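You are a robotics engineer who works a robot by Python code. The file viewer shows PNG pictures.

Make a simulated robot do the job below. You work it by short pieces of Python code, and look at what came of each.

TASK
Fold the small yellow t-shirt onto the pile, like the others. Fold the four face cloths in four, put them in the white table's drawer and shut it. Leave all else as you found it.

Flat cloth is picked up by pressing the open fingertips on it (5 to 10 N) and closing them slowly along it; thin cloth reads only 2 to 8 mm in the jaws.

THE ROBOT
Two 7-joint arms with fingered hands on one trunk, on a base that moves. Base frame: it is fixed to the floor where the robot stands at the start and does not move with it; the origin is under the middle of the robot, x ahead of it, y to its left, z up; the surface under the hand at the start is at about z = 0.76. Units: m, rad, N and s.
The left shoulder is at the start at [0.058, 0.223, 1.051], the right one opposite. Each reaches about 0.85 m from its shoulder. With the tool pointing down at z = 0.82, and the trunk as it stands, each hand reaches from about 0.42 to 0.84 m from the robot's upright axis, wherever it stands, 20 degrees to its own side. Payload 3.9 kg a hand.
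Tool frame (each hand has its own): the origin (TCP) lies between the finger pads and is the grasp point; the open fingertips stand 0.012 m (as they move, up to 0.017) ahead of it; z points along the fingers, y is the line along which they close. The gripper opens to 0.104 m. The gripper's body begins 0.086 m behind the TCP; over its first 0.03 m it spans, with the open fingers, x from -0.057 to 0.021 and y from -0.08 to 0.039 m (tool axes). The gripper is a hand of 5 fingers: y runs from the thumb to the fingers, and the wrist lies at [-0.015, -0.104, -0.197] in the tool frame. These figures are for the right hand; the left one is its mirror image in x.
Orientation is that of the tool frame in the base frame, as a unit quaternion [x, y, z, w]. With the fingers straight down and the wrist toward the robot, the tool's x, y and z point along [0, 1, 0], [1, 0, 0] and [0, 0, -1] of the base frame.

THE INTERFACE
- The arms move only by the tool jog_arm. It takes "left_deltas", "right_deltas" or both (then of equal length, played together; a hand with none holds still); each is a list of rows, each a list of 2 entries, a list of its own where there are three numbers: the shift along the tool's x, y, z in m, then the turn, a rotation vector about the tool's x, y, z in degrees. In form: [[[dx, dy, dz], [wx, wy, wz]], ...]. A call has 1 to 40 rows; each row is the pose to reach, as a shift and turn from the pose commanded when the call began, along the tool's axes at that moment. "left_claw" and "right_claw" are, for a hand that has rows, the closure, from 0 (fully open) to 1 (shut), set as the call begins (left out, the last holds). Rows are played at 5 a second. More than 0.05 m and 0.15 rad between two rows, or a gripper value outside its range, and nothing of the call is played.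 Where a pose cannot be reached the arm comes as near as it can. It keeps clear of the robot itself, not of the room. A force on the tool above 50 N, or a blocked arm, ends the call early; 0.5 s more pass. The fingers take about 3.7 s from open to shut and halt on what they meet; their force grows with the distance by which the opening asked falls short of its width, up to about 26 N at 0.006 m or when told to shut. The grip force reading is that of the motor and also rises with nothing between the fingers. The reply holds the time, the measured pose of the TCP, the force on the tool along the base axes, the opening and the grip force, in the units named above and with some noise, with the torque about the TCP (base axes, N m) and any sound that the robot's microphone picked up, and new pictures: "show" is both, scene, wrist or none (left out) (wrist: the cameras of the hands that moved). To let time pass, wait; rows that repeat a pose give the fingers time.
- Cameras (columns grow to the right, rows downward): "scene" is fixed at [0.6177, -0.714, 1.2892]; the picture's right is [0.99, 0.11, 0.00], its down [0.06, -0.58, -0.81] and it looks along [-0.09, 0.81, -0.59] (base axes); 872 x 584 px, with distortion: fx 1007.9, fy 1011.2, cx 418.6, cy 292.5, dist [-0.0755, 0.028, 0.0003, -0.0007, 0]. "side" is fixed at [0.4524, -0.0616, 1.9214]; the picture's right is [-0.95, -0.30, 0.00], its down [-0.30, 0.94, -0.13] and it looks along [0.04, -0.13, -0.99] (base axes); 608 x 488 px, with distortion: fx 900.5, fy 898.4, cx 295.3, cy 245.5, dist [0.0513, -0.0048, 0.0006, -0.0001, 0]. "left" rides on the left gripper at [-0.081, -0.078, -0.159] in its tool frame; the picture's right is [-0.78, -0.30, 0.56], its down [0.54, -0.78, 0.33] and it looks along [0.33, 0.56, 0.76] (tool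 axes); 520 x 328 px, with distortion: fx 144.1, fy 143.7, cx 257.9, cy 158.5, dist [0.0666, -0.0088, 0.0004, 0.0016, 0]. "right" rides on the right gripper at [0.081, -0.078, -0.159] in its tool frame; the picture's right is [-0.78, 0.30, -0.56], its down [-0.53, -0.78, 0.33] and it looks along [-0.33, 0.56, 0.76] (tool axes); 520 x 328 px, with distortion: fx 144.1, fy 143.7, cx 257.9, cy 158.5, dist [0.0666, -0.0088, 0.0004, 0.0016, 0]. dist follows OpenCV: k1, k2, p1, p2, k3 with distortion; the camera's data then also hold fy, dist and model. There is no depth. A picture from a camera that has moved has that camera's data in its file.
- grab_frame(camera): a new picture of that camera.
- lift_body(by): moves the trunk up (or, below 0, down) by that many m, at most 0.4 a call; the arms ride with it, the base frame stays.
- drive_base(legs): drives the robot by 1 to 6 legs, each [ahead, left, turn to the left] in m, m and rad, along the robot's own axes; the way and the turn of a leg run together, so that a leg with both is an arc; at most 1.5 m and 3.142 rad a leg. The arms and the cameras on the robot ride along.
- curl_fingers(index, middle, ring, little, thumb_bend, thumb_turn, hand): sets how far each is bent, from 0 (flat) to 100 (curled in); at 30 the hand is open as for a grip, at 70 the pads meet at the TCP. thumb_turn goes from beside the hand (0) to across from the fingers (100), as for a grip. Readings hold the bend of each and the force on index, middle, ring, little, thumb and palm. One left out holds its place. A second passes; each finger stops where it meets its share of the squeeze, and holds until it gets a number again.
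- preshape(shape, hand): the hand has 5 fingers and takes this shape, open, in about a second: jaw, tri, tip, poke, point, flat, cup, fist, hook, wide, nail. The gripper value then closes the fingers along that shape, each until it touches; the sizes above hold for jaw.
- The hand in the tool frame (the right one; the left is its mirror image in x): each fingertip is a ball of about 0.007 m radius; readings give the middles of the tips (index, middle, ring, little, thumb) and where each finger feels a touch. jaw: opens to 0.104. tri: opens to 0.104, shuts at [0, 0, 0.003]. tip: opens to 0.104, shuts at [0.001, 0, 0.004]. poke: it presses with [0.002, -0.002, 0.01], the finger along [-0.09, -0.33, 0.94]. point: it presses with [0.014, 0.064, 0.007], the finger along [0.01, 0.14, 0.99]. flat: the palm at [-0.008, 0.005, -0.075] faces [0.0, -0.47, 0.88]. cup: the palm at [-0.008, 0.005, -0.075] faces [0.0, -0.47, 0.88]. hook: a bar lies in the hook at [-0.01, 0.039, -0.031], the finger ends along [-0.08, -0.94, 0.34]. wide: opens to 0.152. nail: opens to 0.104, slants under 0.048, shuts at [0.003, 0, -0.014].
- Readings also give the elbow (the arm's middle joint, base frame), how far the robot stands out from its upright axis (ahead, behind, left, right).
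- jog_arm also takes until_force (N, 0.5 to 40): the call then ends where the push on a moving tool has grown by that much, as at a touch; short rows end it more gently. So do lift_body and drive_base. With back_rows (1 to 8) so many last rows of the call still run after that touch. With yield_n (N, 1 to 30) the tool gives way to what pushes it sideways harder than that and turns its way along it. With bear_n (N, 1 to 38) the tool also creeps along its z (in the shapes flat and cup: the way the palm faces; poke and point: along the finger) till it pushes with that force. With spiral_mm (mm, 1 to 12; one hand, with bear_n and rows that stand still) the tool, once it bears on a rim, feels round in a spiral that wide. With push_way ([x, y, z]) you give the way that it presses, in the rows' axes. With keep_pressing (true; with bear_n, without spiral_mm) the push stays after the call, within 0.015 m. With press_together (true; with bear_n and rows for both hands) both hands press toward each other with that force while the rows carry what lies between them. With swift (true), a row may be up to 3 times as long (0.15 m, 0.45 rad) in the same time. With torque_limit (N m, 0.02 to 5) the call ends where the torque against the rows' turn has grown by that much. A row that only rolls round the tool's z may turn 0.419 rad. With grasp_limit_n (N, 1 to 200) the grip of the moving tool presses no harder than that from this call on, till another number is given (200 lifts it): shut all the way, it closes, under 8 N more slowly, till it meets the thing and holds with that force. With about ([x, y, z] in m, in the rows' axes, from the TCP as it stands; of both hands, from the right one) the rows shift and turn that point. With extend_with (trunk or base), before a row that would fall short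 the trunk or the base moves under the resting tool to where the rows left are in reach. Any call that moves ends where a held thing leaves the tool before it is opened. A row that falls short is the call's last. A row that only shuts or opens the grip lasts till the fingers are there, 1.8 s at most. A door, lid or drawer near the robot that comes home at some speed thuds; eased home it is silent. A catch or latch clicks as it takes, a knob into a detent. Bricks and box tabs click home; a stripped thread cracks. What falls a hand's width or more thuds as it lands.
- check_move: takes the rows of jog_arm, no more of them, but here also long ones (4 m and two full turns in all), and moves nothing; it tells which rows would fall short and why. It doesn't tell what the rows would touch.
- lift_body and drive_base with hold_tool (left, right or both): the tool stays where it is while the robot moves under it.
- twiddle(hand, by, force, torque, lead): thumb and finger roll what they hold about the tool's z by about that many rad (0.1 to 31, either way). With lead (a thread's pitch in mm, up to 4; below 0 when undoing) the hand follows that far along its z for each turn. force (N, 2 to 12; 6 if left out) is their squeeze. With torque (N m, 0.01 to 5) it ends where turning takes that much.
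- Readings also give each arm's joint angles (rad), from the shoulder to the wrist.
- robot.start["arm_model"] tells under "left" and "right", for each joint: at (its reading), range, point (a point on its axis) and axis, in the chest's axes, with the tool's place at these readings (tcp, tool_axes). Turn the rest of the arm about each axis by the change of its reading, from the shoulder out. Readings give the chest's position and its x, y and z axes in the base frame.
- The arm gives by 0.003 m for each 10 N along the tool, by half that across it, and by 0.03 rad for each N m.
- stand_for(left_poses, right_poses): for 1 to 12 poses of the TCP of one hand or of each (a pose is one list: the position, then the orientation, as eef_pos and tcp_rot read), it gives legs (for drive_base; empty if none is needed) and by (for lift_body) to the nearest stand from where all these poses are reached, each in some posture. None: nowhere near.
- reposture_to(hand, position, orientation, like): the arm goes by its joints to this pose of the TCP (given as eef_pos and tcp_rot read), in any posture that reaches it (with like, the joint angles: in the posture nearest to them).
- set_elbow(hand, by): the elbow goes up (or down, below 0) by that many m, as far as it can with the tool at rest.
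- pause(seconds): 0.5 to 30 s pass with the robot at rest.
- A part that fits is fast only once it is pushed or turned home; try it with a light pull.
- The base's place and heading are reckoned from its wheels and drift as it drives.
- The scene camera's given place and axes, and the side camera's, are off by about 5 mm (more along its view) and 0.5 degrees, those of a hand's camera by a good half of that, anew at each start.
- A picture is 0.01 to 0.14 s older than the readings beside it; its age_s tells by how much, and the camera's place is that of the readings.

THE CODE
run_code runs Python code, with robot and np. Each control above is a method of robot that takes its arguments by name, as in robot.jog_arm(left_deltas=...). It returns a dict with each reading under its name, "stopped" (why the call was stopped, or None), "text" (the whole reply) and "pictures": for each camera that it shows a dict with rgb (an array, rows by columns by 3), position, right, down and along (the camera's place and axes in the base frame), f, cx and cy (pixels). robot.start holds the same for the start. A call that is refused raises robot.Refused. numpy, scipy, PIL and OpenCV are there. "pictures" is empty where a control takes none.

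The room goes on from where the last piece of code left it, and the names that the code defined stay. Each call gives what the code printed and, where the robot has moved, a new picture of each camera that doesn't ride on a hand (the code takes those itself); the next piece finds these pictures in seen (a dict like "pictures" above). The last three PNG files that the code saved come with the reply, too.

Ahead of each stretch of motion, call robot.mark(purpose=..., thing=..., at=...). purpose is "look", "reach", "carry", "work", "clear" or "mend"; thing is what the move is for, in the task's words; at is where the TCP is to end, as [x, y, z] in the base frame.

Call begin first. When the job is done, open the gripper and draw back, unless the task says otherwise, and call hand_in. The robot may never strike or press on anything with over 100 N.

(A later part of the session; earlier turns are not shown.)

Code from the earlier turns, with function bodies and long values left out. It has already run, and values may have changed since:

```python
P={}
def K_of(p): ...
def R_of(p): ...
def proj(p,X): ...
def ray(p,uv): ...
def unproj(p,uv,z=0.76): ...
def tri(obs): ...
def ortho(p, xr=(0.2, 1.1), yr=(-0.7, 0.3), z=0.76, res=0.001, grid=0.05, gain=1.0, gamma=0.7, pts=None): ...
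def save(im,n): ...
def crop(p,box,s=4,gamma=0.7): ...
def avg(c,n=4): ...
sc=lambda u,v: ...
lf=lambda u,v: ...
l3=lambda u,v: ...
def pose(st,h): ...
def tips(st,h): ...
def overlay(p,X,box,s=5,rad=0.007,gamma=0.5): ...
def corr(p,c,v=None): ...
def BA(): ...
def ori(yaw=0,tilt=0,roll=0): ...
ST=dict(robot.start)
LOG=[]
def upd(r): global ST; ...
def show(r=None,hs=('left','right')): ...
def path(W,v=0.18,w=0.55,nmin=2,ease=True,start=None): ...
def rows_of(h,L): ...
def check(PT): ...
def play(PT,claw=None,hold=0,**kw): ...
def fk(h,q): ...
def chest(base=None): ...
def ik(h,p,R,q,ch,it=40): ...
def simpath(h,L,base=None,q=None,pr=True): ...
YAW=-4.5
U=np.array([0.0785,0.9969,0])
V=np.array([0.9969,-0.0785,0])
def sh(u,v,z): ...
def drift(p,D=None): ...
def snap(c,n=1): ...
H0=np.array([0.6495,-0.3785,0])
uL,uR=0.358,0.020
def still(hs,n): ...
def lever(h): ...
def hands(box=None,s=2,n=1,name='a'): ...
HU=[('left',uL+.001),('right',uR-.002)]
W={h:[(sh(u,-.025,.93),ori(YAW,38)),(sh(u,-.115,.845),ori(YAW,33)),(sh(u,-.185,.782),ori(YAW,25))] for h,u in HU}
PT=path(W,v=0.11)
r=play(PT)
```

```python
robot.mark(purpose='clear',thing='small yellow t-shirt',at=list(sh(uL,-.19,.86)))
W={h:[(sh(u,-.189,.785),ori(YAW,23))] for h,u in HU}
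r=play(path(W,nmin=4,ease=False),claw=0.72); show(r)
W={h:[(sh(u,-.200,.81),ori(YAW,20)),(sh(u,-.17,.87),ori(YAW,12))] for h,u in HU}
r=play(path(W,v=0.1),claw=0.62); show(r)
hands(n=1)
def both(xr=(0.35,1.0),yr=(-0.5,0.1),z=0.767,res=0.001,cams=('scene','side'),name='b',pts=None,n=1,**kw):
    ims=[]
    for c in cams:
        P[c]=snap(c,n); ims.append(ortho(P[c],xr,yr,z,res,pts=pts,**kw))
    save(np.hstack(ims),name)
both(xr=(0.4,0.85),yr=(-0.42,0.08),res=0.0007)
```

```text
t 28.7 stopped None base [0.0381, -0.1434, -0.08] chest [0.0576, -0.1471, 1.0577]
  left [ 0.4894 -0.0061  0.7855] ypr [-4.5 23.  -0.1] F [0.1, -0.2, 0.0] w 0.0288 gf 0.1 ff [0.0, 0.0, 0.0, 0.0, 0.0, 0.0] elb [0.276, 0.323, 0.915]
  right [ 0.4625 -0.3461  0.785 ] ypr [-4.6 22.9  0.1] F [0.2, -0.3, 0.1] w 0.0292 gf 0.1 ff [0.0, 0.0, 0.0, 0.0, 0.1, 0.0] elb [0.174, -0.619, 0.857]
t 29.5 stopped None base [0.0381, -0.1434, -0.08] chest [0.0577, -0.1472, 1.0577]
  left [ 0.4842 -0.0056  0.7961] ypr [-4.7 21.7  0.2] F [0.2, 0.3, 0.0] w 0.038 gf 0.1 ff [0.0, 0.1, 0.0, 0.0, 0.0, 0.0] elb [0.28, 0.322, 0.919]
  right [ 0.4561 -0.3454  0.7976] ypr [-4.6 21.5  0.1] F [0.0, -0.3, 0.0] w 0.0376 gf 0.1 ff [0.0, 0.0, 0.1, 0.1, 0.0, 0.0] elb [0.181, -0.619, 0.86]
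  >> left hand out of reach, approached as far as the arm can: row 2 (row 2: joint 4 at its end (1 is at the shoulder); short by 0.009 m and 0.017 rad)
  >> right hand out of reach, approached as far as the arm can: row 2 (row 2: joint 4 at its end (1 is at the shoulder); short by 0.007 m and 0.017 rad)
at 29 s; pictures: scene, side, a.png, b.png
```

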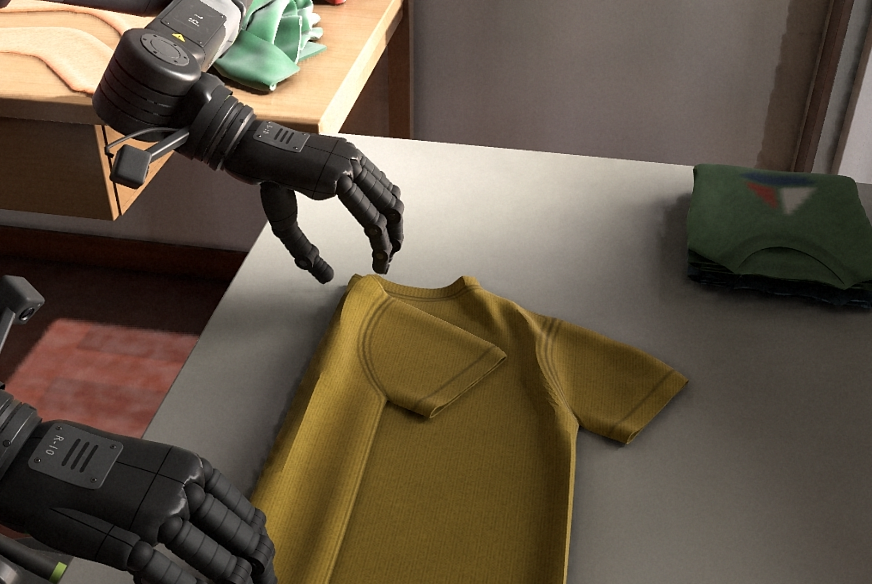

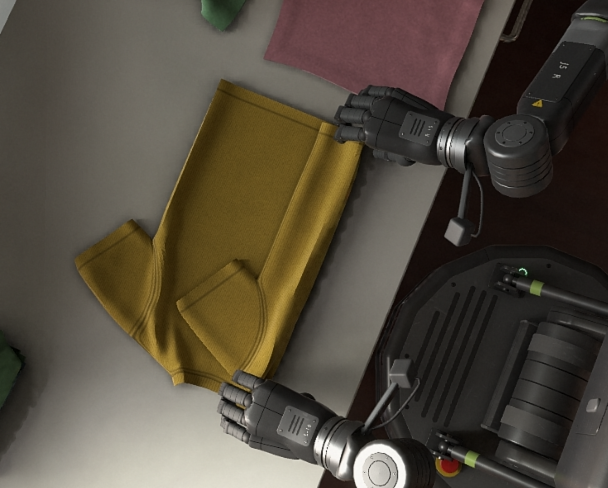

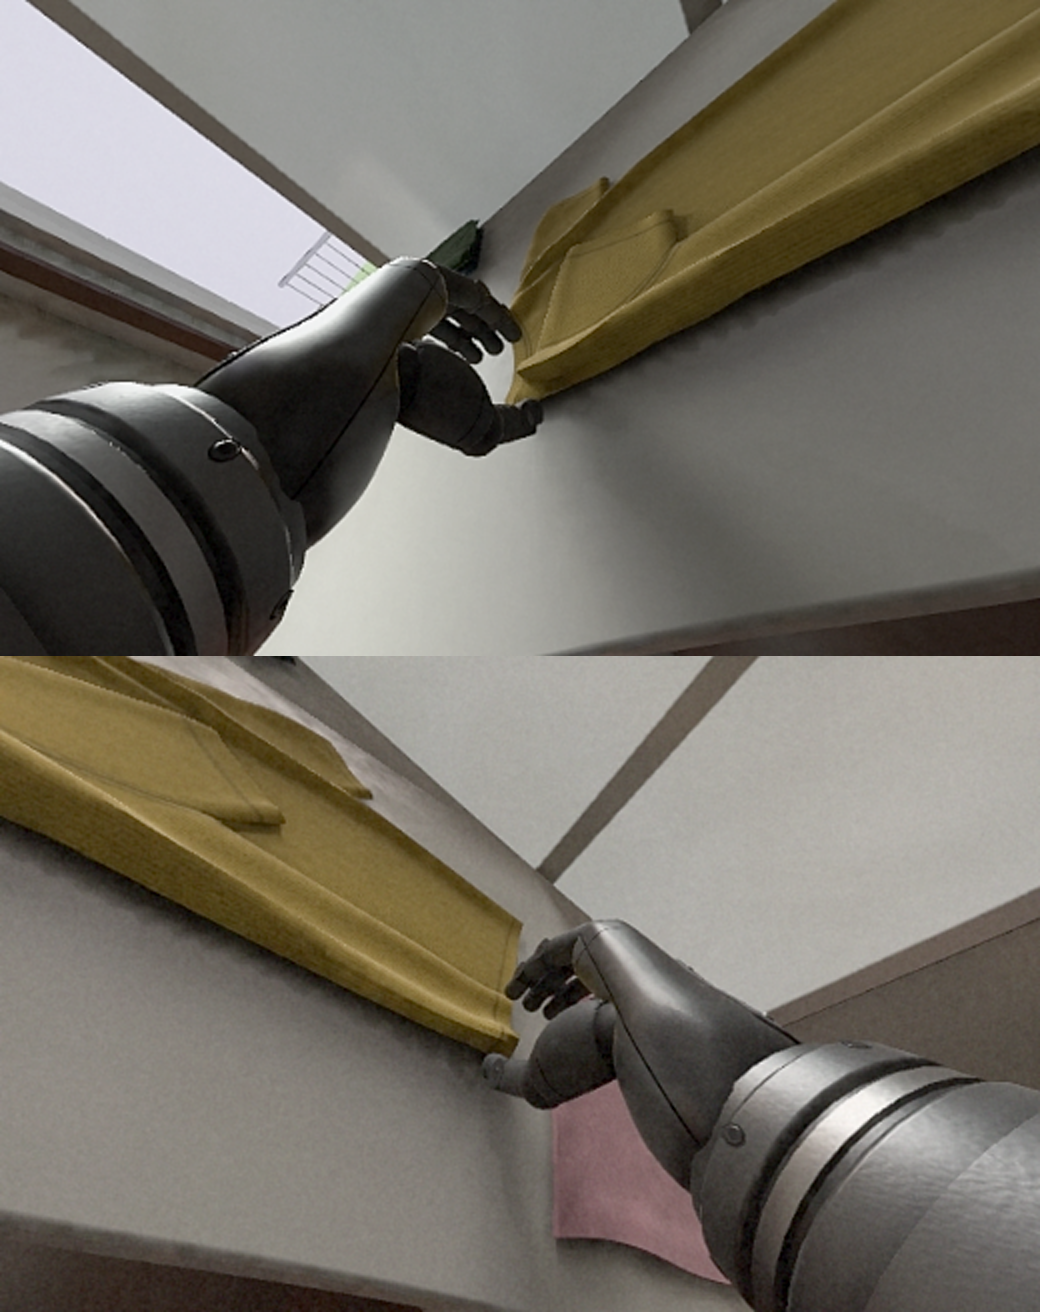

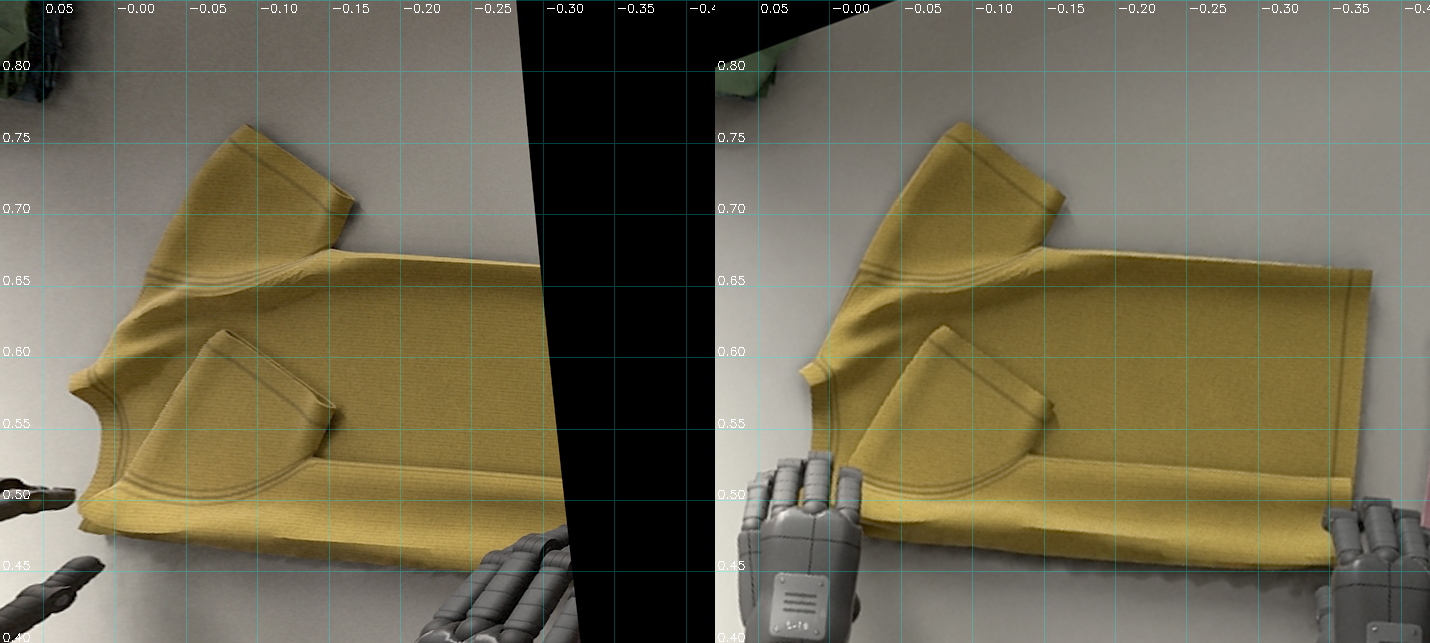

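```python
def uv_(x,y): d=np.array([x,y,0])-H0; return np.round([d@U,d@V],4)
gL=(0.288,0.060); gR=(0.017,-0.0095)
robot.mark(purpose='reach',thing='small yellow t-shirt',at=list(sh(*gL,.774)))
W={'left':[(sh(.34,-.15,.835),ori(YAW,14)),(sh(gL[0]+.005,gL[1]-.03,.825),ori(YAW,2)),(sh(*gL,.79),ori(YAW,-.6))],
   'right':[(sh(.02,-.16,.835),ori(YAW,14)),(sh(gR[0],gR[1]-.025,.825),ori(YAW,2)),(sh(*gR,.79),ori(YAW,-.6))]}
PT=path(W); print(check(PT))
r=play(PT,claw=0.78); show(r)
for h in('left','right'): print(ST[h+'_fingertips'])
def tipview(half=0.09,z=0.766,res=0.0003,hs=('left','right'),name='a',n=2,grid=0.02):
    ims=[]
    for h in hs:
        P[h]=snap(h,n); p,_=pose(ST,h); T=tips(ST,h)
        ims.append(ortho(P[h],(p[0]-half,p[0]+half),(p[1]-half,p[1]+half),z,res,grid=grid,pts=T[[0,1,2,4]])[:int(2*half/res)-1,:int(2*half/res)-1])
    save(np.hstack(ims),name)
tipview()
```

```text
every row is in reach
t 32.1 stopped None base [0.0381, -0.1434, -0.08] chest [0.0603, -0.1478, 1.0567]
  left [ 0.7324 -0.0958  0.7896] ypr [-4.5 -0.6 -0.2] F [0.0, 0.0, 0.2] w 0.0218 gf 0.1 ff [0.0, 0.1, 0.0, 0.0, 0.0, 0.0] elb [0.419, 0.144, 0.952]
  right [ 0.6416 -0.3599  0.7888] ypr [-4.5 -0.7  0.1] F [0.0, 0.1, 0.3] w 0.0226 gf 0.0 ff [0.0, 0.0, 0.1, 0.1, 0.0, 0.0] elb [0.31, -0.544, 0.892]
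[[-0.0056, 0.0176, 0.0039], [0.0107, 0.0184, 0.0046], [0.0284, 0.0186, 0.0002], [0.0419, 0.0203, -0.0124], [0.0011, -0.0191, 0.0036]]
[[0.006, 0.0191, 0.004], [-0.011, 0.0194, 0.0041], [-0.0266, 0.0188, -0.0007], [-0.0425, 0.0208, -0.0118], [-0.0006, -0.0188, 0.0033]]
at 32 s; pictures: scene, side, a.png
```

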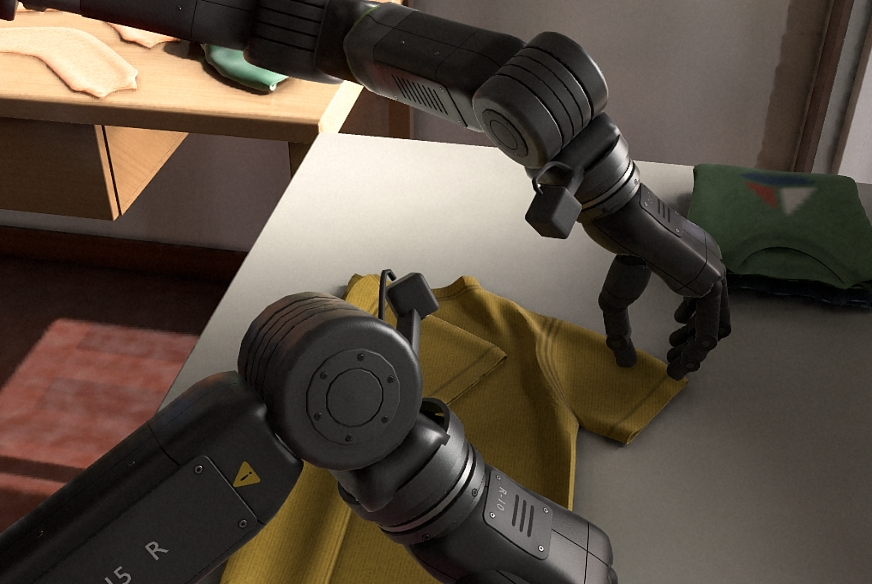

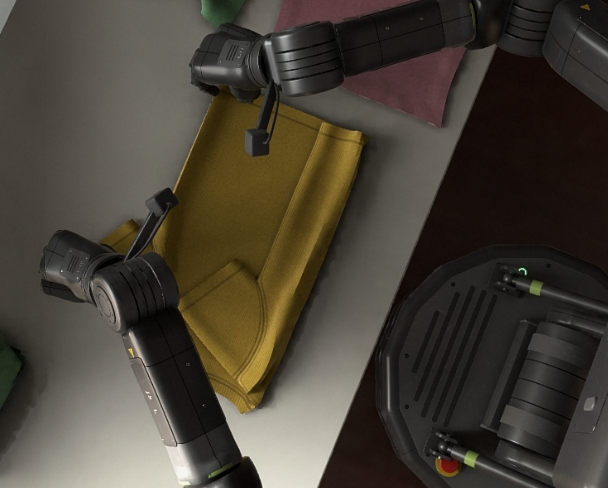

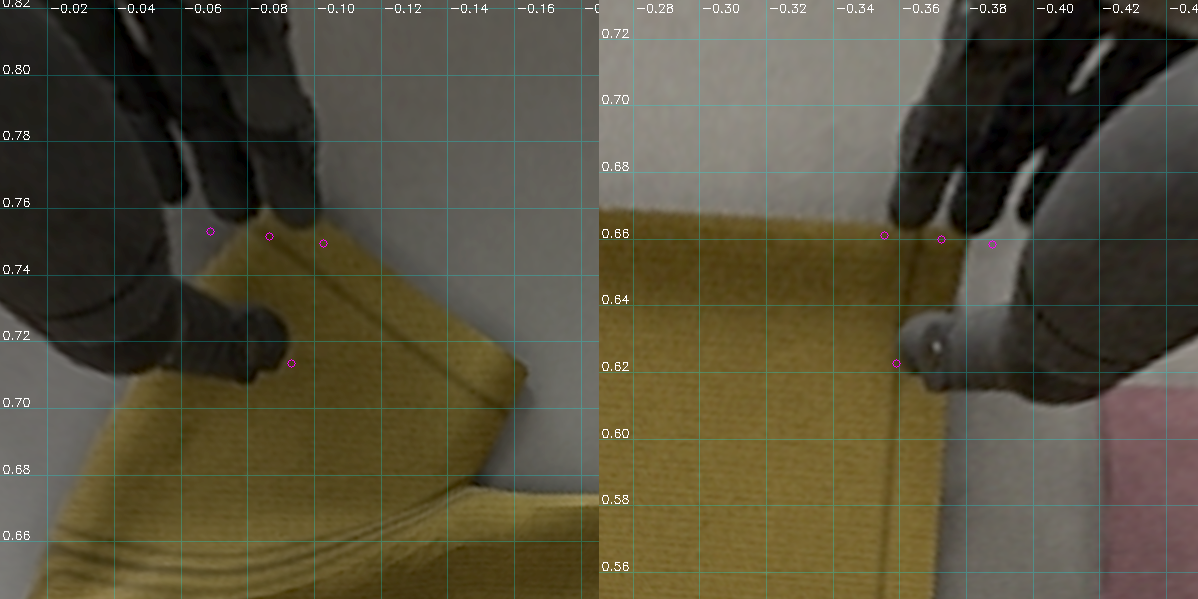

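```python
def pinch(T,bear=7,hold=3):
    """T: hand -> (pos,Rot) just at touch"""
    r=play(path({h:[T[h]] for h in T},v=0.05),hold=hold,bear_n=bear); show(r,T.keys()); print([lever(h) for h in T])
    w=max(ST[h+'_grip_width'] for h in T)
    n=int(np.ceil(w/0.104*3.7/0.2))+2
    r=upd(robot.jog_arm(**still(T.keys(),n),**{h+'_claw':1.0 for h in T},bear_n=bear)); show(r,T.keys())
    return r
pinch({'left':(sh(*gL,.776),ori(YAW,-.6)),'right':(sh(*gR,.776),ori(YAW,-.6))})
robot.mark(purpose='work',thing='small yellow t-shirt',at=list(sh(gL[0],-.125,.785)))
W={'left':[(sh(gL[0],.045,.805),ori(YAW,2)),(sh(gL[0],-.01,.845),ori(YAW,8))],
   'right':[(sh(gR[0],-.014,.786),ori(YAW,2)),(sh(gR[0],-.035,.802),ori(YAW,8))]}
r=play(path(W,v=0.08)); show(r)
hands(n=1)
```

```text
t 34.1 stopped None base [0.0381, -0.1433, -0.08] chest [0.0581, -0.1473, 1.0568]
  left [ 0.7324 -0.097   0.773 ] ypr [-4.5 -0.1  0.1] F [-0.6, 1.0, 7.8] w 0.023 gf 0.1 ff [0.0, 0.0, 0.0, 0.0, 0.0, 0.0] elb [0.417, 0.14, 0.943]
  right [ 0.6418 -0.3614  0.7734] ypr [-4.5 -0.5  0.1] F [-0.4, 0.4, 8.8] w 0.0218 gf 0.1 ff [0.0, 0.1, 0.0, 0.0, 0.0, 0.0] elb [0.305, -0.543, 0.885]
[array([-0.005,  0.017, -0.002]), array([-0.005, -0.019,  0.001])]
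t 37.0 stopped None base [0.0381, -0.1434, -0.08] chest [0.0584, -0.1476, 1.0569]
  left [ 0.7329 -0.0973  0.7723] ypr [-4.5 -0.3  0.1] F [0.3, -1.1, 7.1] w 0.0 gf 26.4 ff [0.0, 0.0, 0.1, 0.0, 0.0, 0.0] elb [0.417, 0.14, 0.943]
  right [ 0.6417 -0.3613  0.7738] ypr [-4.5 -0.4  0.2] F [-1.1, 0.9, 7.6] w 0.0 gf 26.4 ff [0.0, 0.0, 0.0, 0.1, 0.1, 0.0] elb [0.305, -0.543, 0.885]
t 39.3 stopped None base [0.0381, -0.1434, -0.08] chest [0.0596, -0.1476, 1.0576]
  left [ 0.6617 -0.0893  0.8402] ypr [-4.4  7.6 -0.2] F [0.1, 0.0, 0.1] w 0.0 gf 2.8 ff [0.1, 0.0, 0.1, 0.0, 0.1, 0.0] elb [0.399, 0.199, 0.948]
  right [ 0.6158 -0.359   0.7979] ypr [-4.5  7.7 -0.4] F [0.5, 0.0, 0.3] w 0.0 gf 25.6 ff [0.0, 0.0, 0.1, 0.0, 0.1, 0.0] elb [0.282, -0.564, 0.879]
at 39 s; pictures: scene, side, a.png
```

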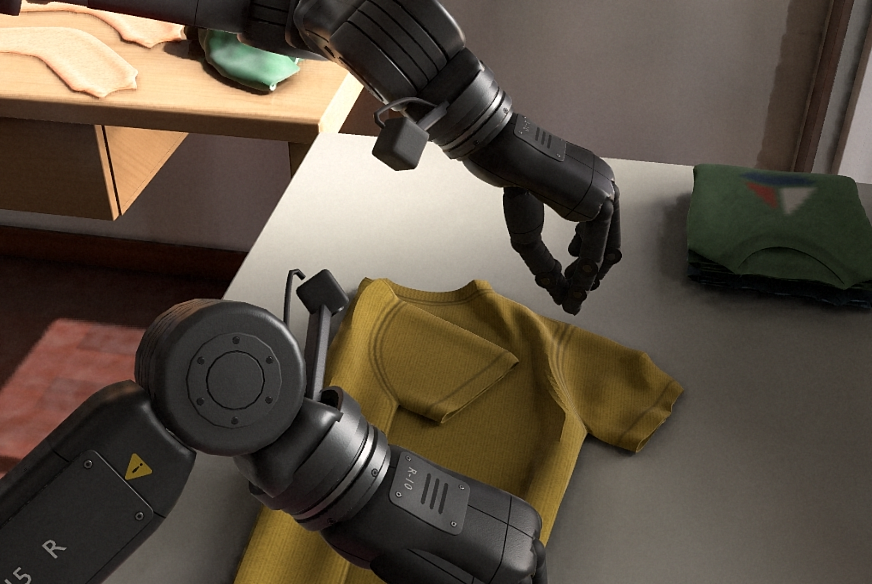

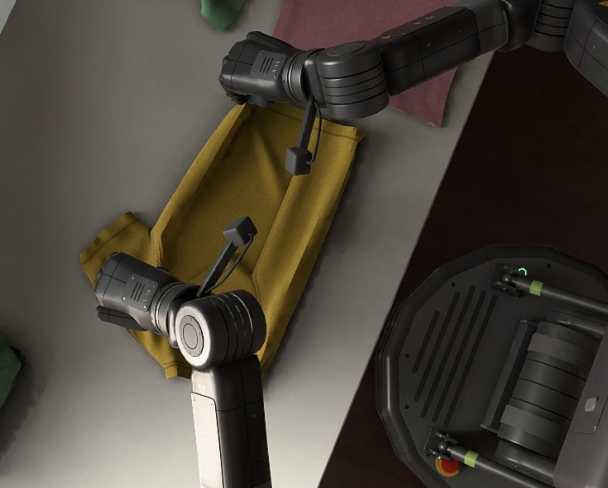

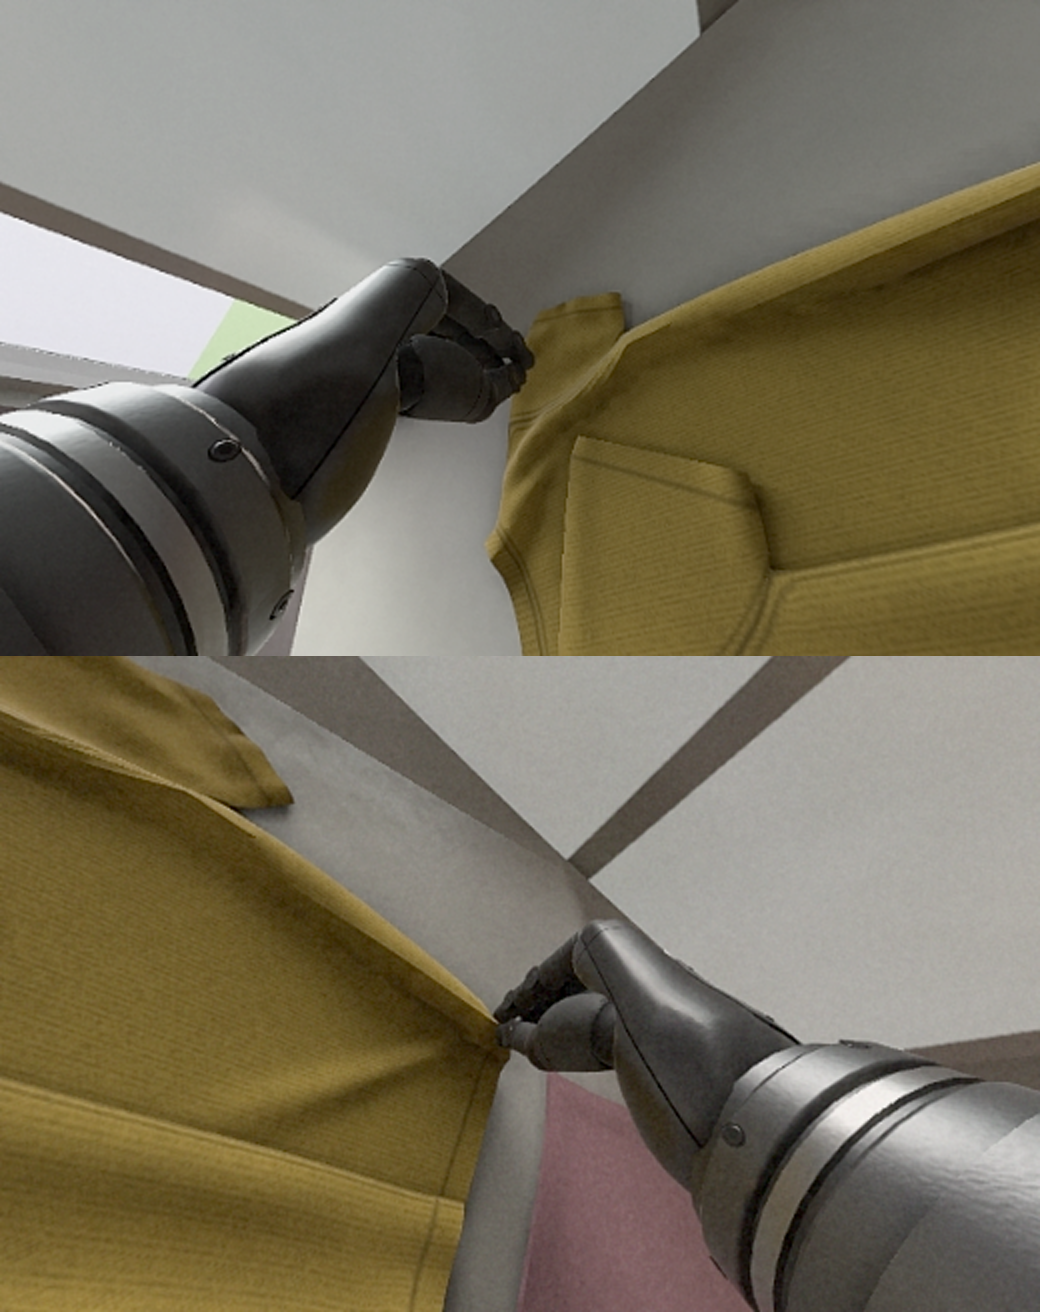

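```python
for L in LOG[-3:]:
    for h in('left','right'): print(h,L[h+'_fingertips'],L[h+'_bend'],L[h+'_gripper_force'])
print(r['text'][-900:])
both(xr=(0.42,0.82),yr=(-0.42,0.08),res=0.0007,cams=('scene','left'))
save(crop(snap('right',3),(220,150,300,220),12),'a')
```

```text
left [[-0.0056, 0.0176, 0.0039], [0.0102, 0.019, 0.004], [0.0284, 0.0186, 0.0002], [0.0419, 0.0203, -0.0124], [0.0003, -0.0191, 0.0033]] [62.0, 61.0, 61.0, 61.0, 61.0, 100.0] 0.1
right [[0.0061, 0.0181, 0.0041], [-0.0108, 0.0175, 0.0034], [-0.0266, 0.0188, -0.0007], [-0.0425, 0.0208, -0.0118], [-0.0006, -0.0188, 0.0033]] [61.0, 62.0, 62.0, 61.0, 62.0, 100.0] 0.1
left [[-0.0074, 0.0006, 0.0042], [0.0125, 0.0008, 0.0032], [0.0275, -0.0005, 0.0013], [0.043, 0.0018, -0.012], [0.0026, 0.0017, 0.0026]] [70.0, 72.0, 72.0, 72.0, 70.0, 100.0] 26.4
right [[0.0068, 0.0049, 0.0061], [-0.012, 0.0029, 0.0044], [-0.0265, -0.0012, -0.0003], [-0.0429, 0.0025, -0.0121], [-0.0013, -0.0058, 0.0038]] [67.0, 71.0, 72.0, 72.0, 70.0, 100.0] 26.4
left [[-0.0088, 0.0031, 0.0052], [0.0117, 0.0026, 0.0033], [0.0277, 0.0031, 0.0005], [0.0432, 0.005, -0.0112], [0.0015, -0.0016, 0.001]] [70.0, 71.0, 71.0, 71.0, 72.0, 100.0] 2.8
right [[0.0076, 0.0055, 0.0045], [-0.012, 0.0029, 0.0044], [-0.0265, -0.0012, -0.0003], [-0.0429, 0.0025, -0.0121], [-0.001, -0.0051, 0.0034]] [67.0, 71.0, 72.0, 72.0, 70.0, 100.0] 25.6
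52]
right_contact_force: [0.5, 0.0, 0.3]
right_ft_torque: [0.02, 0.08, 0.01]
right_grip_width: 0.0
right_gripper_force: 25.6
right_shape: jaw
right_bend: [67.0, 71.0, 72.0, 72.0, 70.0, 100.0]
right_finger forces: [0.0, 0.0, 0.1, 0.0, 0.1, 0.0]
right_fingertips: [[0.0076, 0.0055, 0.0045], [-0.012, 0.0029, 0.0044], [-0.0265, -0.0012, -0.0003], [-0.0429, 0.0025, -0.0121], [-0.001, -0.0051, 0.0034]]
right_joint angles: [1.018, 0.607, -0.836, 1.855, 0.449, -1.443, 0.845]
right_elbow: [0.282, -0.564, 0.879]
left joints allow a turn about the tool's z of: [2.443, -2.443]
right joints allow a turn about the tool's z of: [0.873, -3.491]
trunk travel left (down, up): [-0.175, 0.216]
robot x, y, heading: [0.0381, -0.1434, -0.08]
stands out: [0.66, 0.42, 0.45, 0.48]
chest position: [0.0596, -0.1476, 1.0576]
chest axes: [[0.9827, -0.0786, -0.1679], [0.0797, 0.9968, 0.0002], [0.1674, -0.0136, 0.9858]]
at 39 s; pictures: b.png, a.png
```

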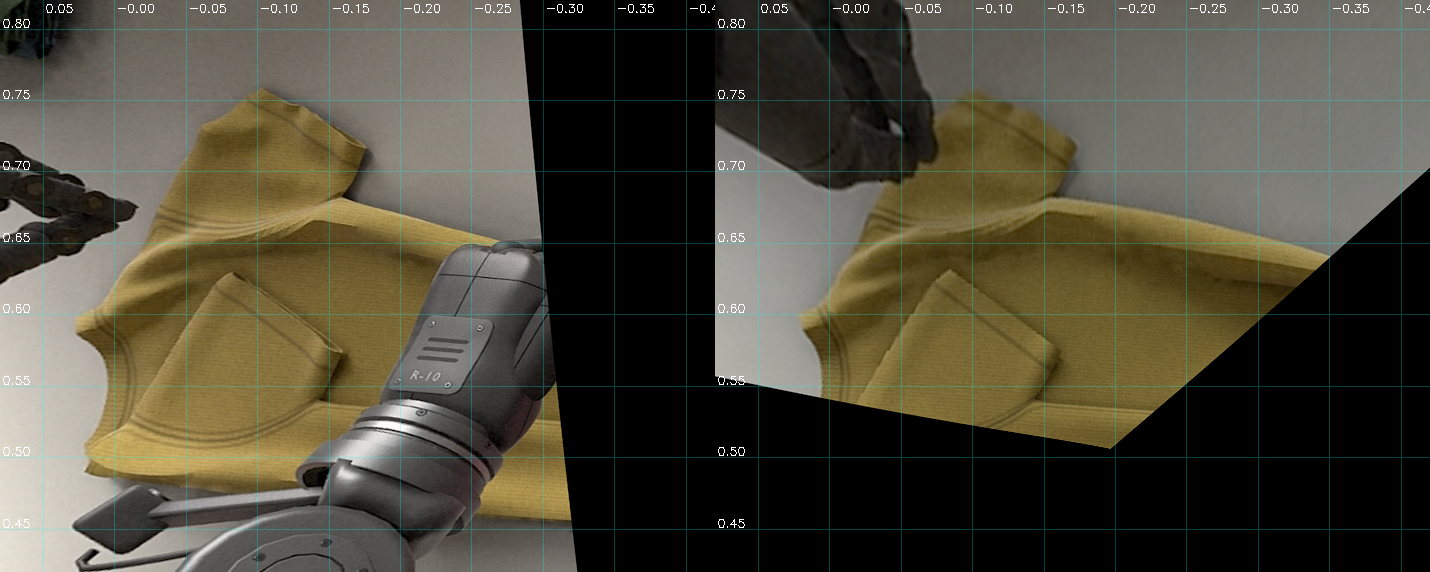

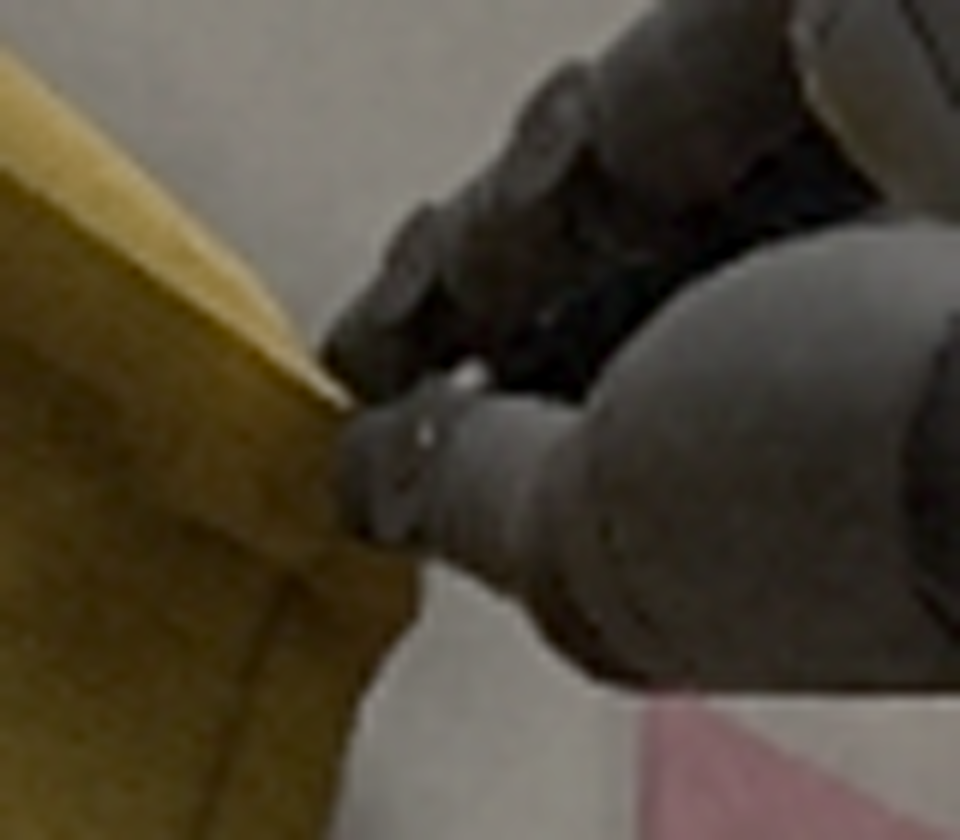

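```python
def gap(h):
    T=np.array(ST[h+'_fingertips']); return round((T[0,1]+T[1,1])/2-T[4,1],4)
g=np.array([0.7155,-0.101,0]); Z=lambda z:np.array([0,0,z])
robot.mark(purpose='mend',thing='small yellow t-shirt',at=list(g+Z(.774)))
r=play(path({'left':[(g+[-.008,0,.81],ori(YAW,0)),(g+Z(.788),ori(YAW,-.8))]},v=0.07),claw=0.6,hold=1); show(r,['left'])
pinch({'left':(g+Z(.776),ori(YAW,-.8))}); print(gap('left'),uv_(*g[:2]))
```

```text
t 41.3 stopped None base [0.0381, -0.1434, -0.08] chest [0.0598, -0.1478, 1.0576]
  left [ 0.7157 -0.1011  0.7886] ypr [-4.6 -0.7  0.2] F [-0.1, 0.0, 0.2] w 0.0432 gf 0.1 ff [0.1, 0.1, 0.0, 0.0, 0.0, 0.1] elb [0.415, 0.147, 0.945]
t 43.2 stopped None base [0.0381, -0.1434, -0.08] chest [0.0581, -0.1478, 1.0576]
  left [ 0.7164 -0.1017  0.773 ] ypr [-4.5 -0.2 -0.1] F [-1.9, 0.6, 9.6] w 0.0392 gf 0.1 ff [0.1, 0.0, 0.0, 0.0, 0.0, 0.0] elb [0.412, 0.146, 0.936]
[array([-0.001,  0.014, -0.003])]
t 47.3 stopped None base [0.0381, -0.1434, -0.08] chest [0.0585, -0.1478, 1.0576]
  left [ 0.7159 -0.1012  0.7734] ypr [-4.6 -0.6 -0.1] F [-1.3, 0.7, 7.0] w 0.0 gf 26.3 ff [0.0, 0.0, 0.0, 0.0, 0.1, 0.0] elb [0.412, 0.146, 0.936]
0.0118 [0.2818 0.044 ]
at 47 s; pictures: scene, side
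```

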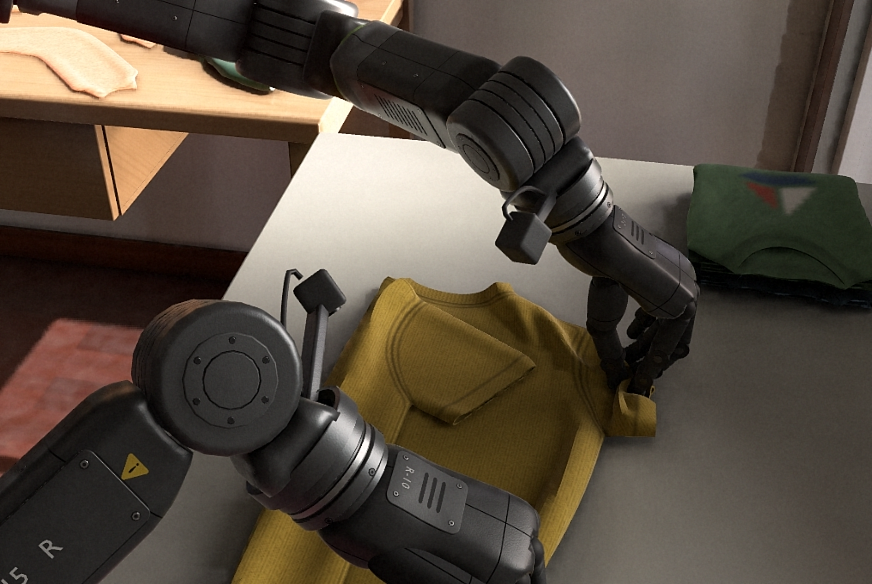

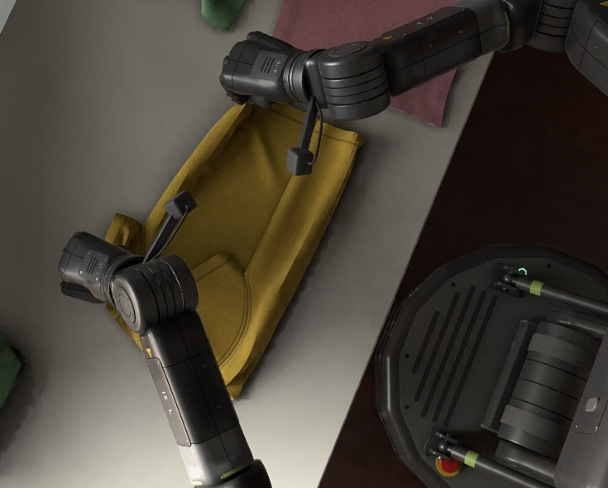

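```python
robot.mark(purpose='work',thing='small yellow t-shirt',at=list(sh(.29,-.09,.79)))
W={'left':[(sh(.283,.034,.802),ori(YAW,2)),(sh(.288,-.012,.833),ori(YAW,10))]}
r=play(path(W,v=0.07)); show(r); print(gap('left'))
hands(n=1)
both(xr=(0.42,0.82),yr=(-0.42,0.08),res=0.0007,cams=('scene','side'))
```

```text
t 49.5 stopped None base [0.0381, -0.1434, -0.08] chest [0.0594, -0.1477, 1.0576]
  left [ 0.6595 -0.091   0.8296] ypr [-4.2  9.8 -0. ] F [0.4, 0.0, -0.1] w 0.0 gf 25.8 ff [0.0, 0.0, 0.1, 0.0, 0.1, 0.0] elb [0.393, 0.198, 0.933]
  right [ 0.6158 -0.3586  0.7983] ypr [-4.5  7.9 -0.4] F [0.3, 0.0, 0.2] w 0.0 gf 26.0 ff [0.0, 0.1, 0.0, 0.0, 0.0, 0.0] elb [0.281, -0.564, 0.879]
0.012
at 50 s; pictures: scene, side, a.png, b.png
```

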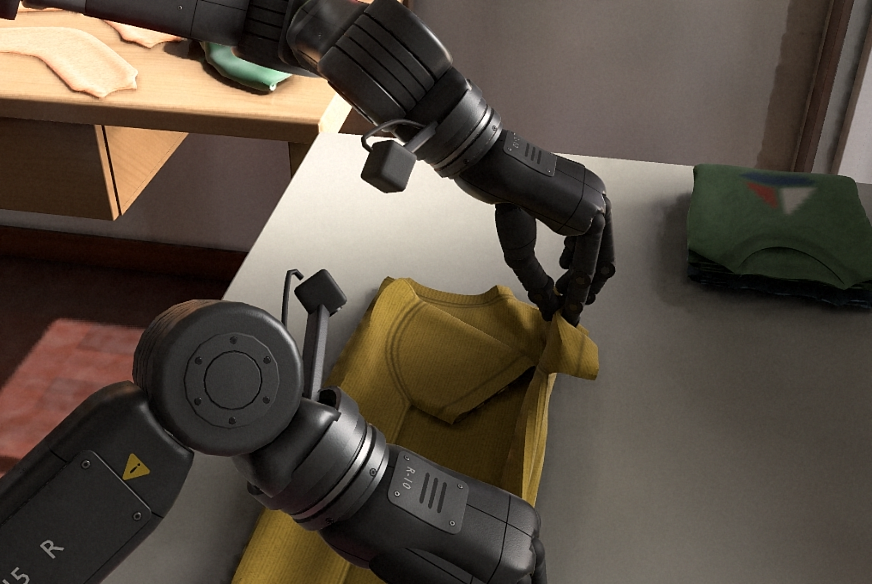

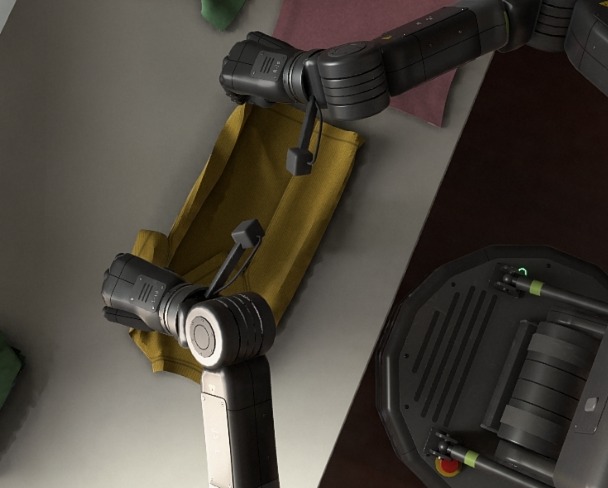

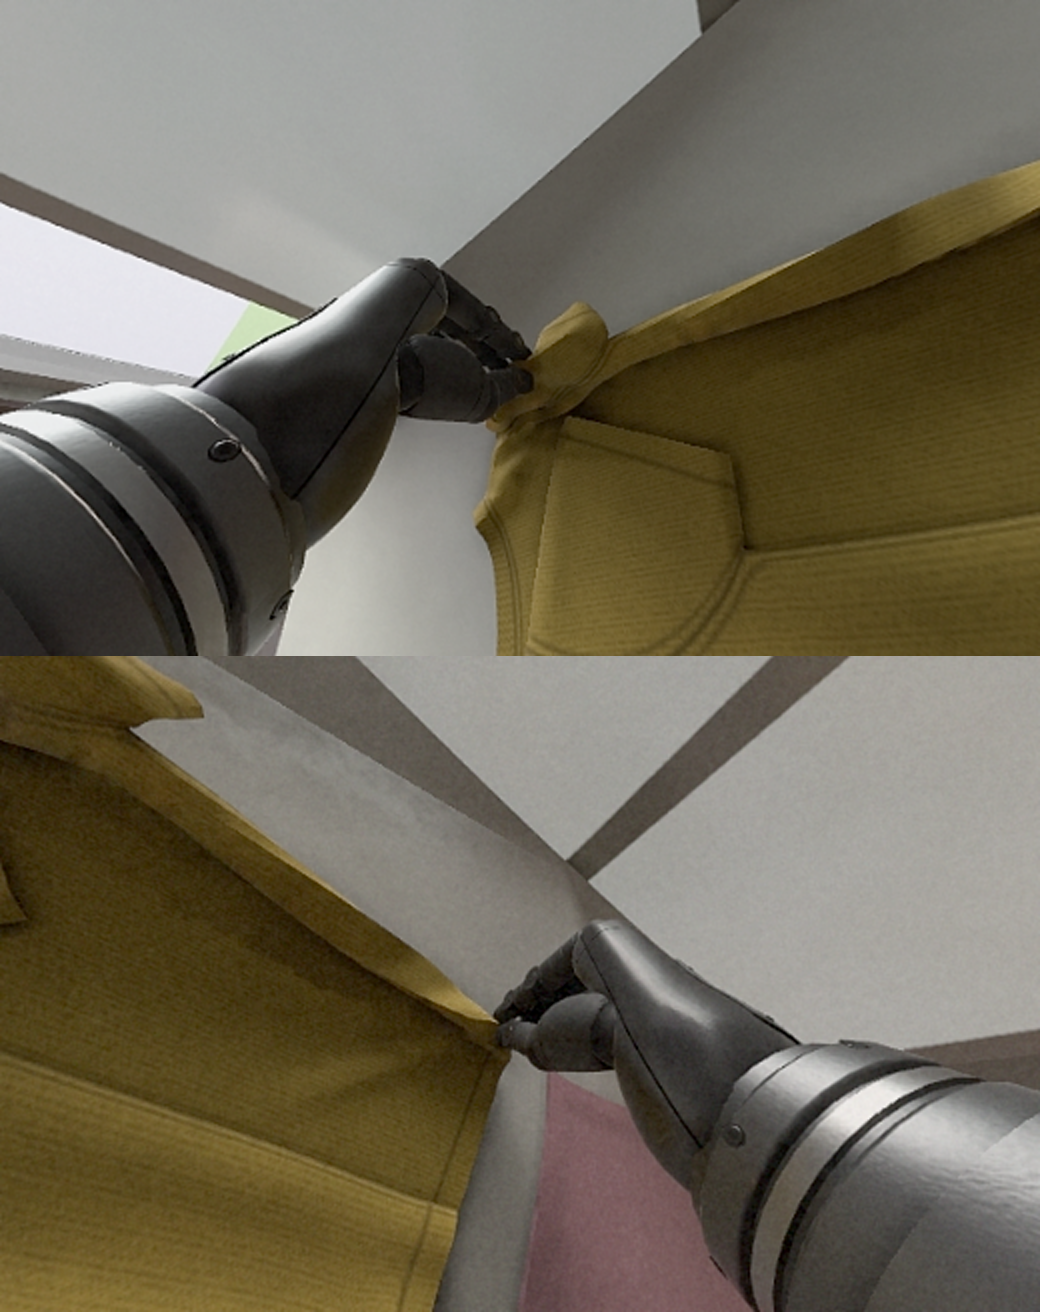

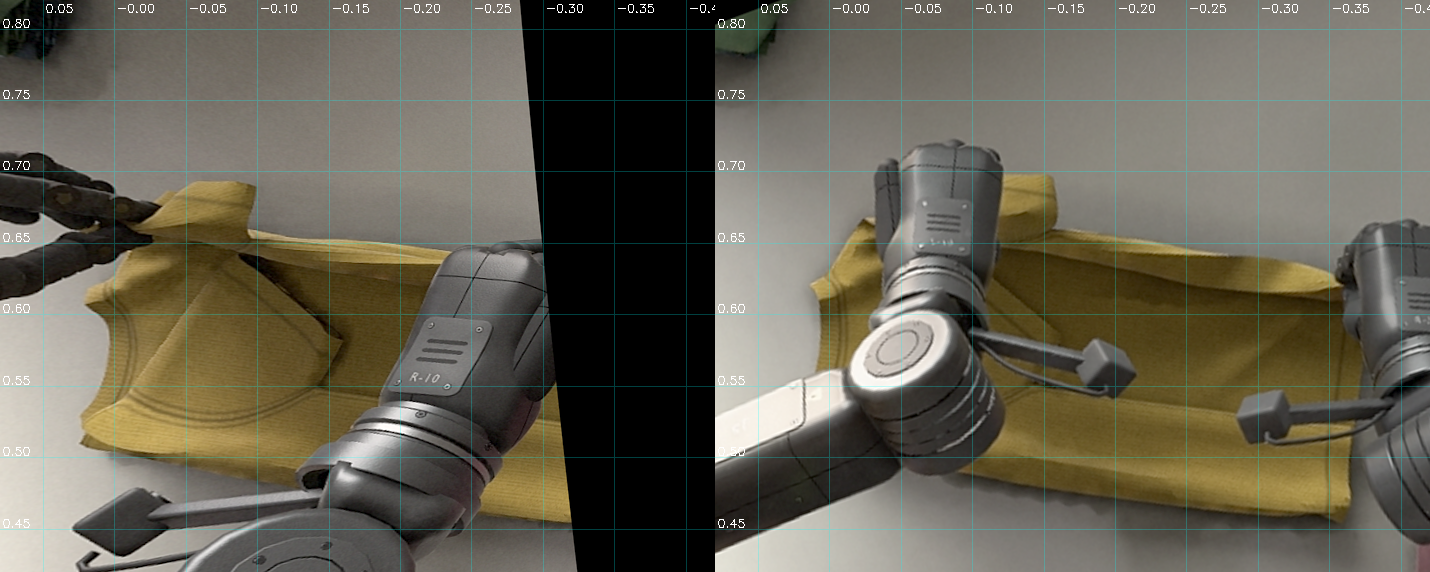

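```python
robot.mark(purpose='work',thing='small yellow t-shirt',at=[0.577,-0.081,0.793])
W={'left':[([0.615,-0.085,0.822],ori(-6,22)),([0.577,-0.081,0.795],ori(-7,30))],
   'right':[([0.595,-0.357,0.798],ori(-6,22)),([0.572,-0.354,0.790],ori(-7,30))]}
PT=path(W,v=0.06); print(check(PT))
r=play(PT); show(r)
hands(n=1)
both(xr=(0.42,0.82),yr=(-0.42,0.08),res=0.0007,cams=('scene','side'),z=0.772)
```

```text
every row is in reach
t 52.2 stopped None base [0.0381, -0.1434, -0.08] chest [0.0585, -0.1475, 1.0573]
  left [ 0.5768 -0.0802  0.7952] ypr [-7.2 29.9  0.4] F [0.2, 0.0, 0.0] w 0.0 gf 26.4 ff [0.0, 0.0, 0.1, 0.0, 0.1, 0.0] elb [0.332, 0.253, 0.886]
  right [ 0.5715 -0.354   0.7906] ypr [-6.9 29.7  0.2] F [0.2, -0.3, 0.0] w 0.0 gf 25.8 ff [0.0, 0.0, 0.0, 0.0, 0.0, 0.1] elb [0.21, -0.585, 0.838]
at 53 s; pictures: scene, side, a.png, b.png
```

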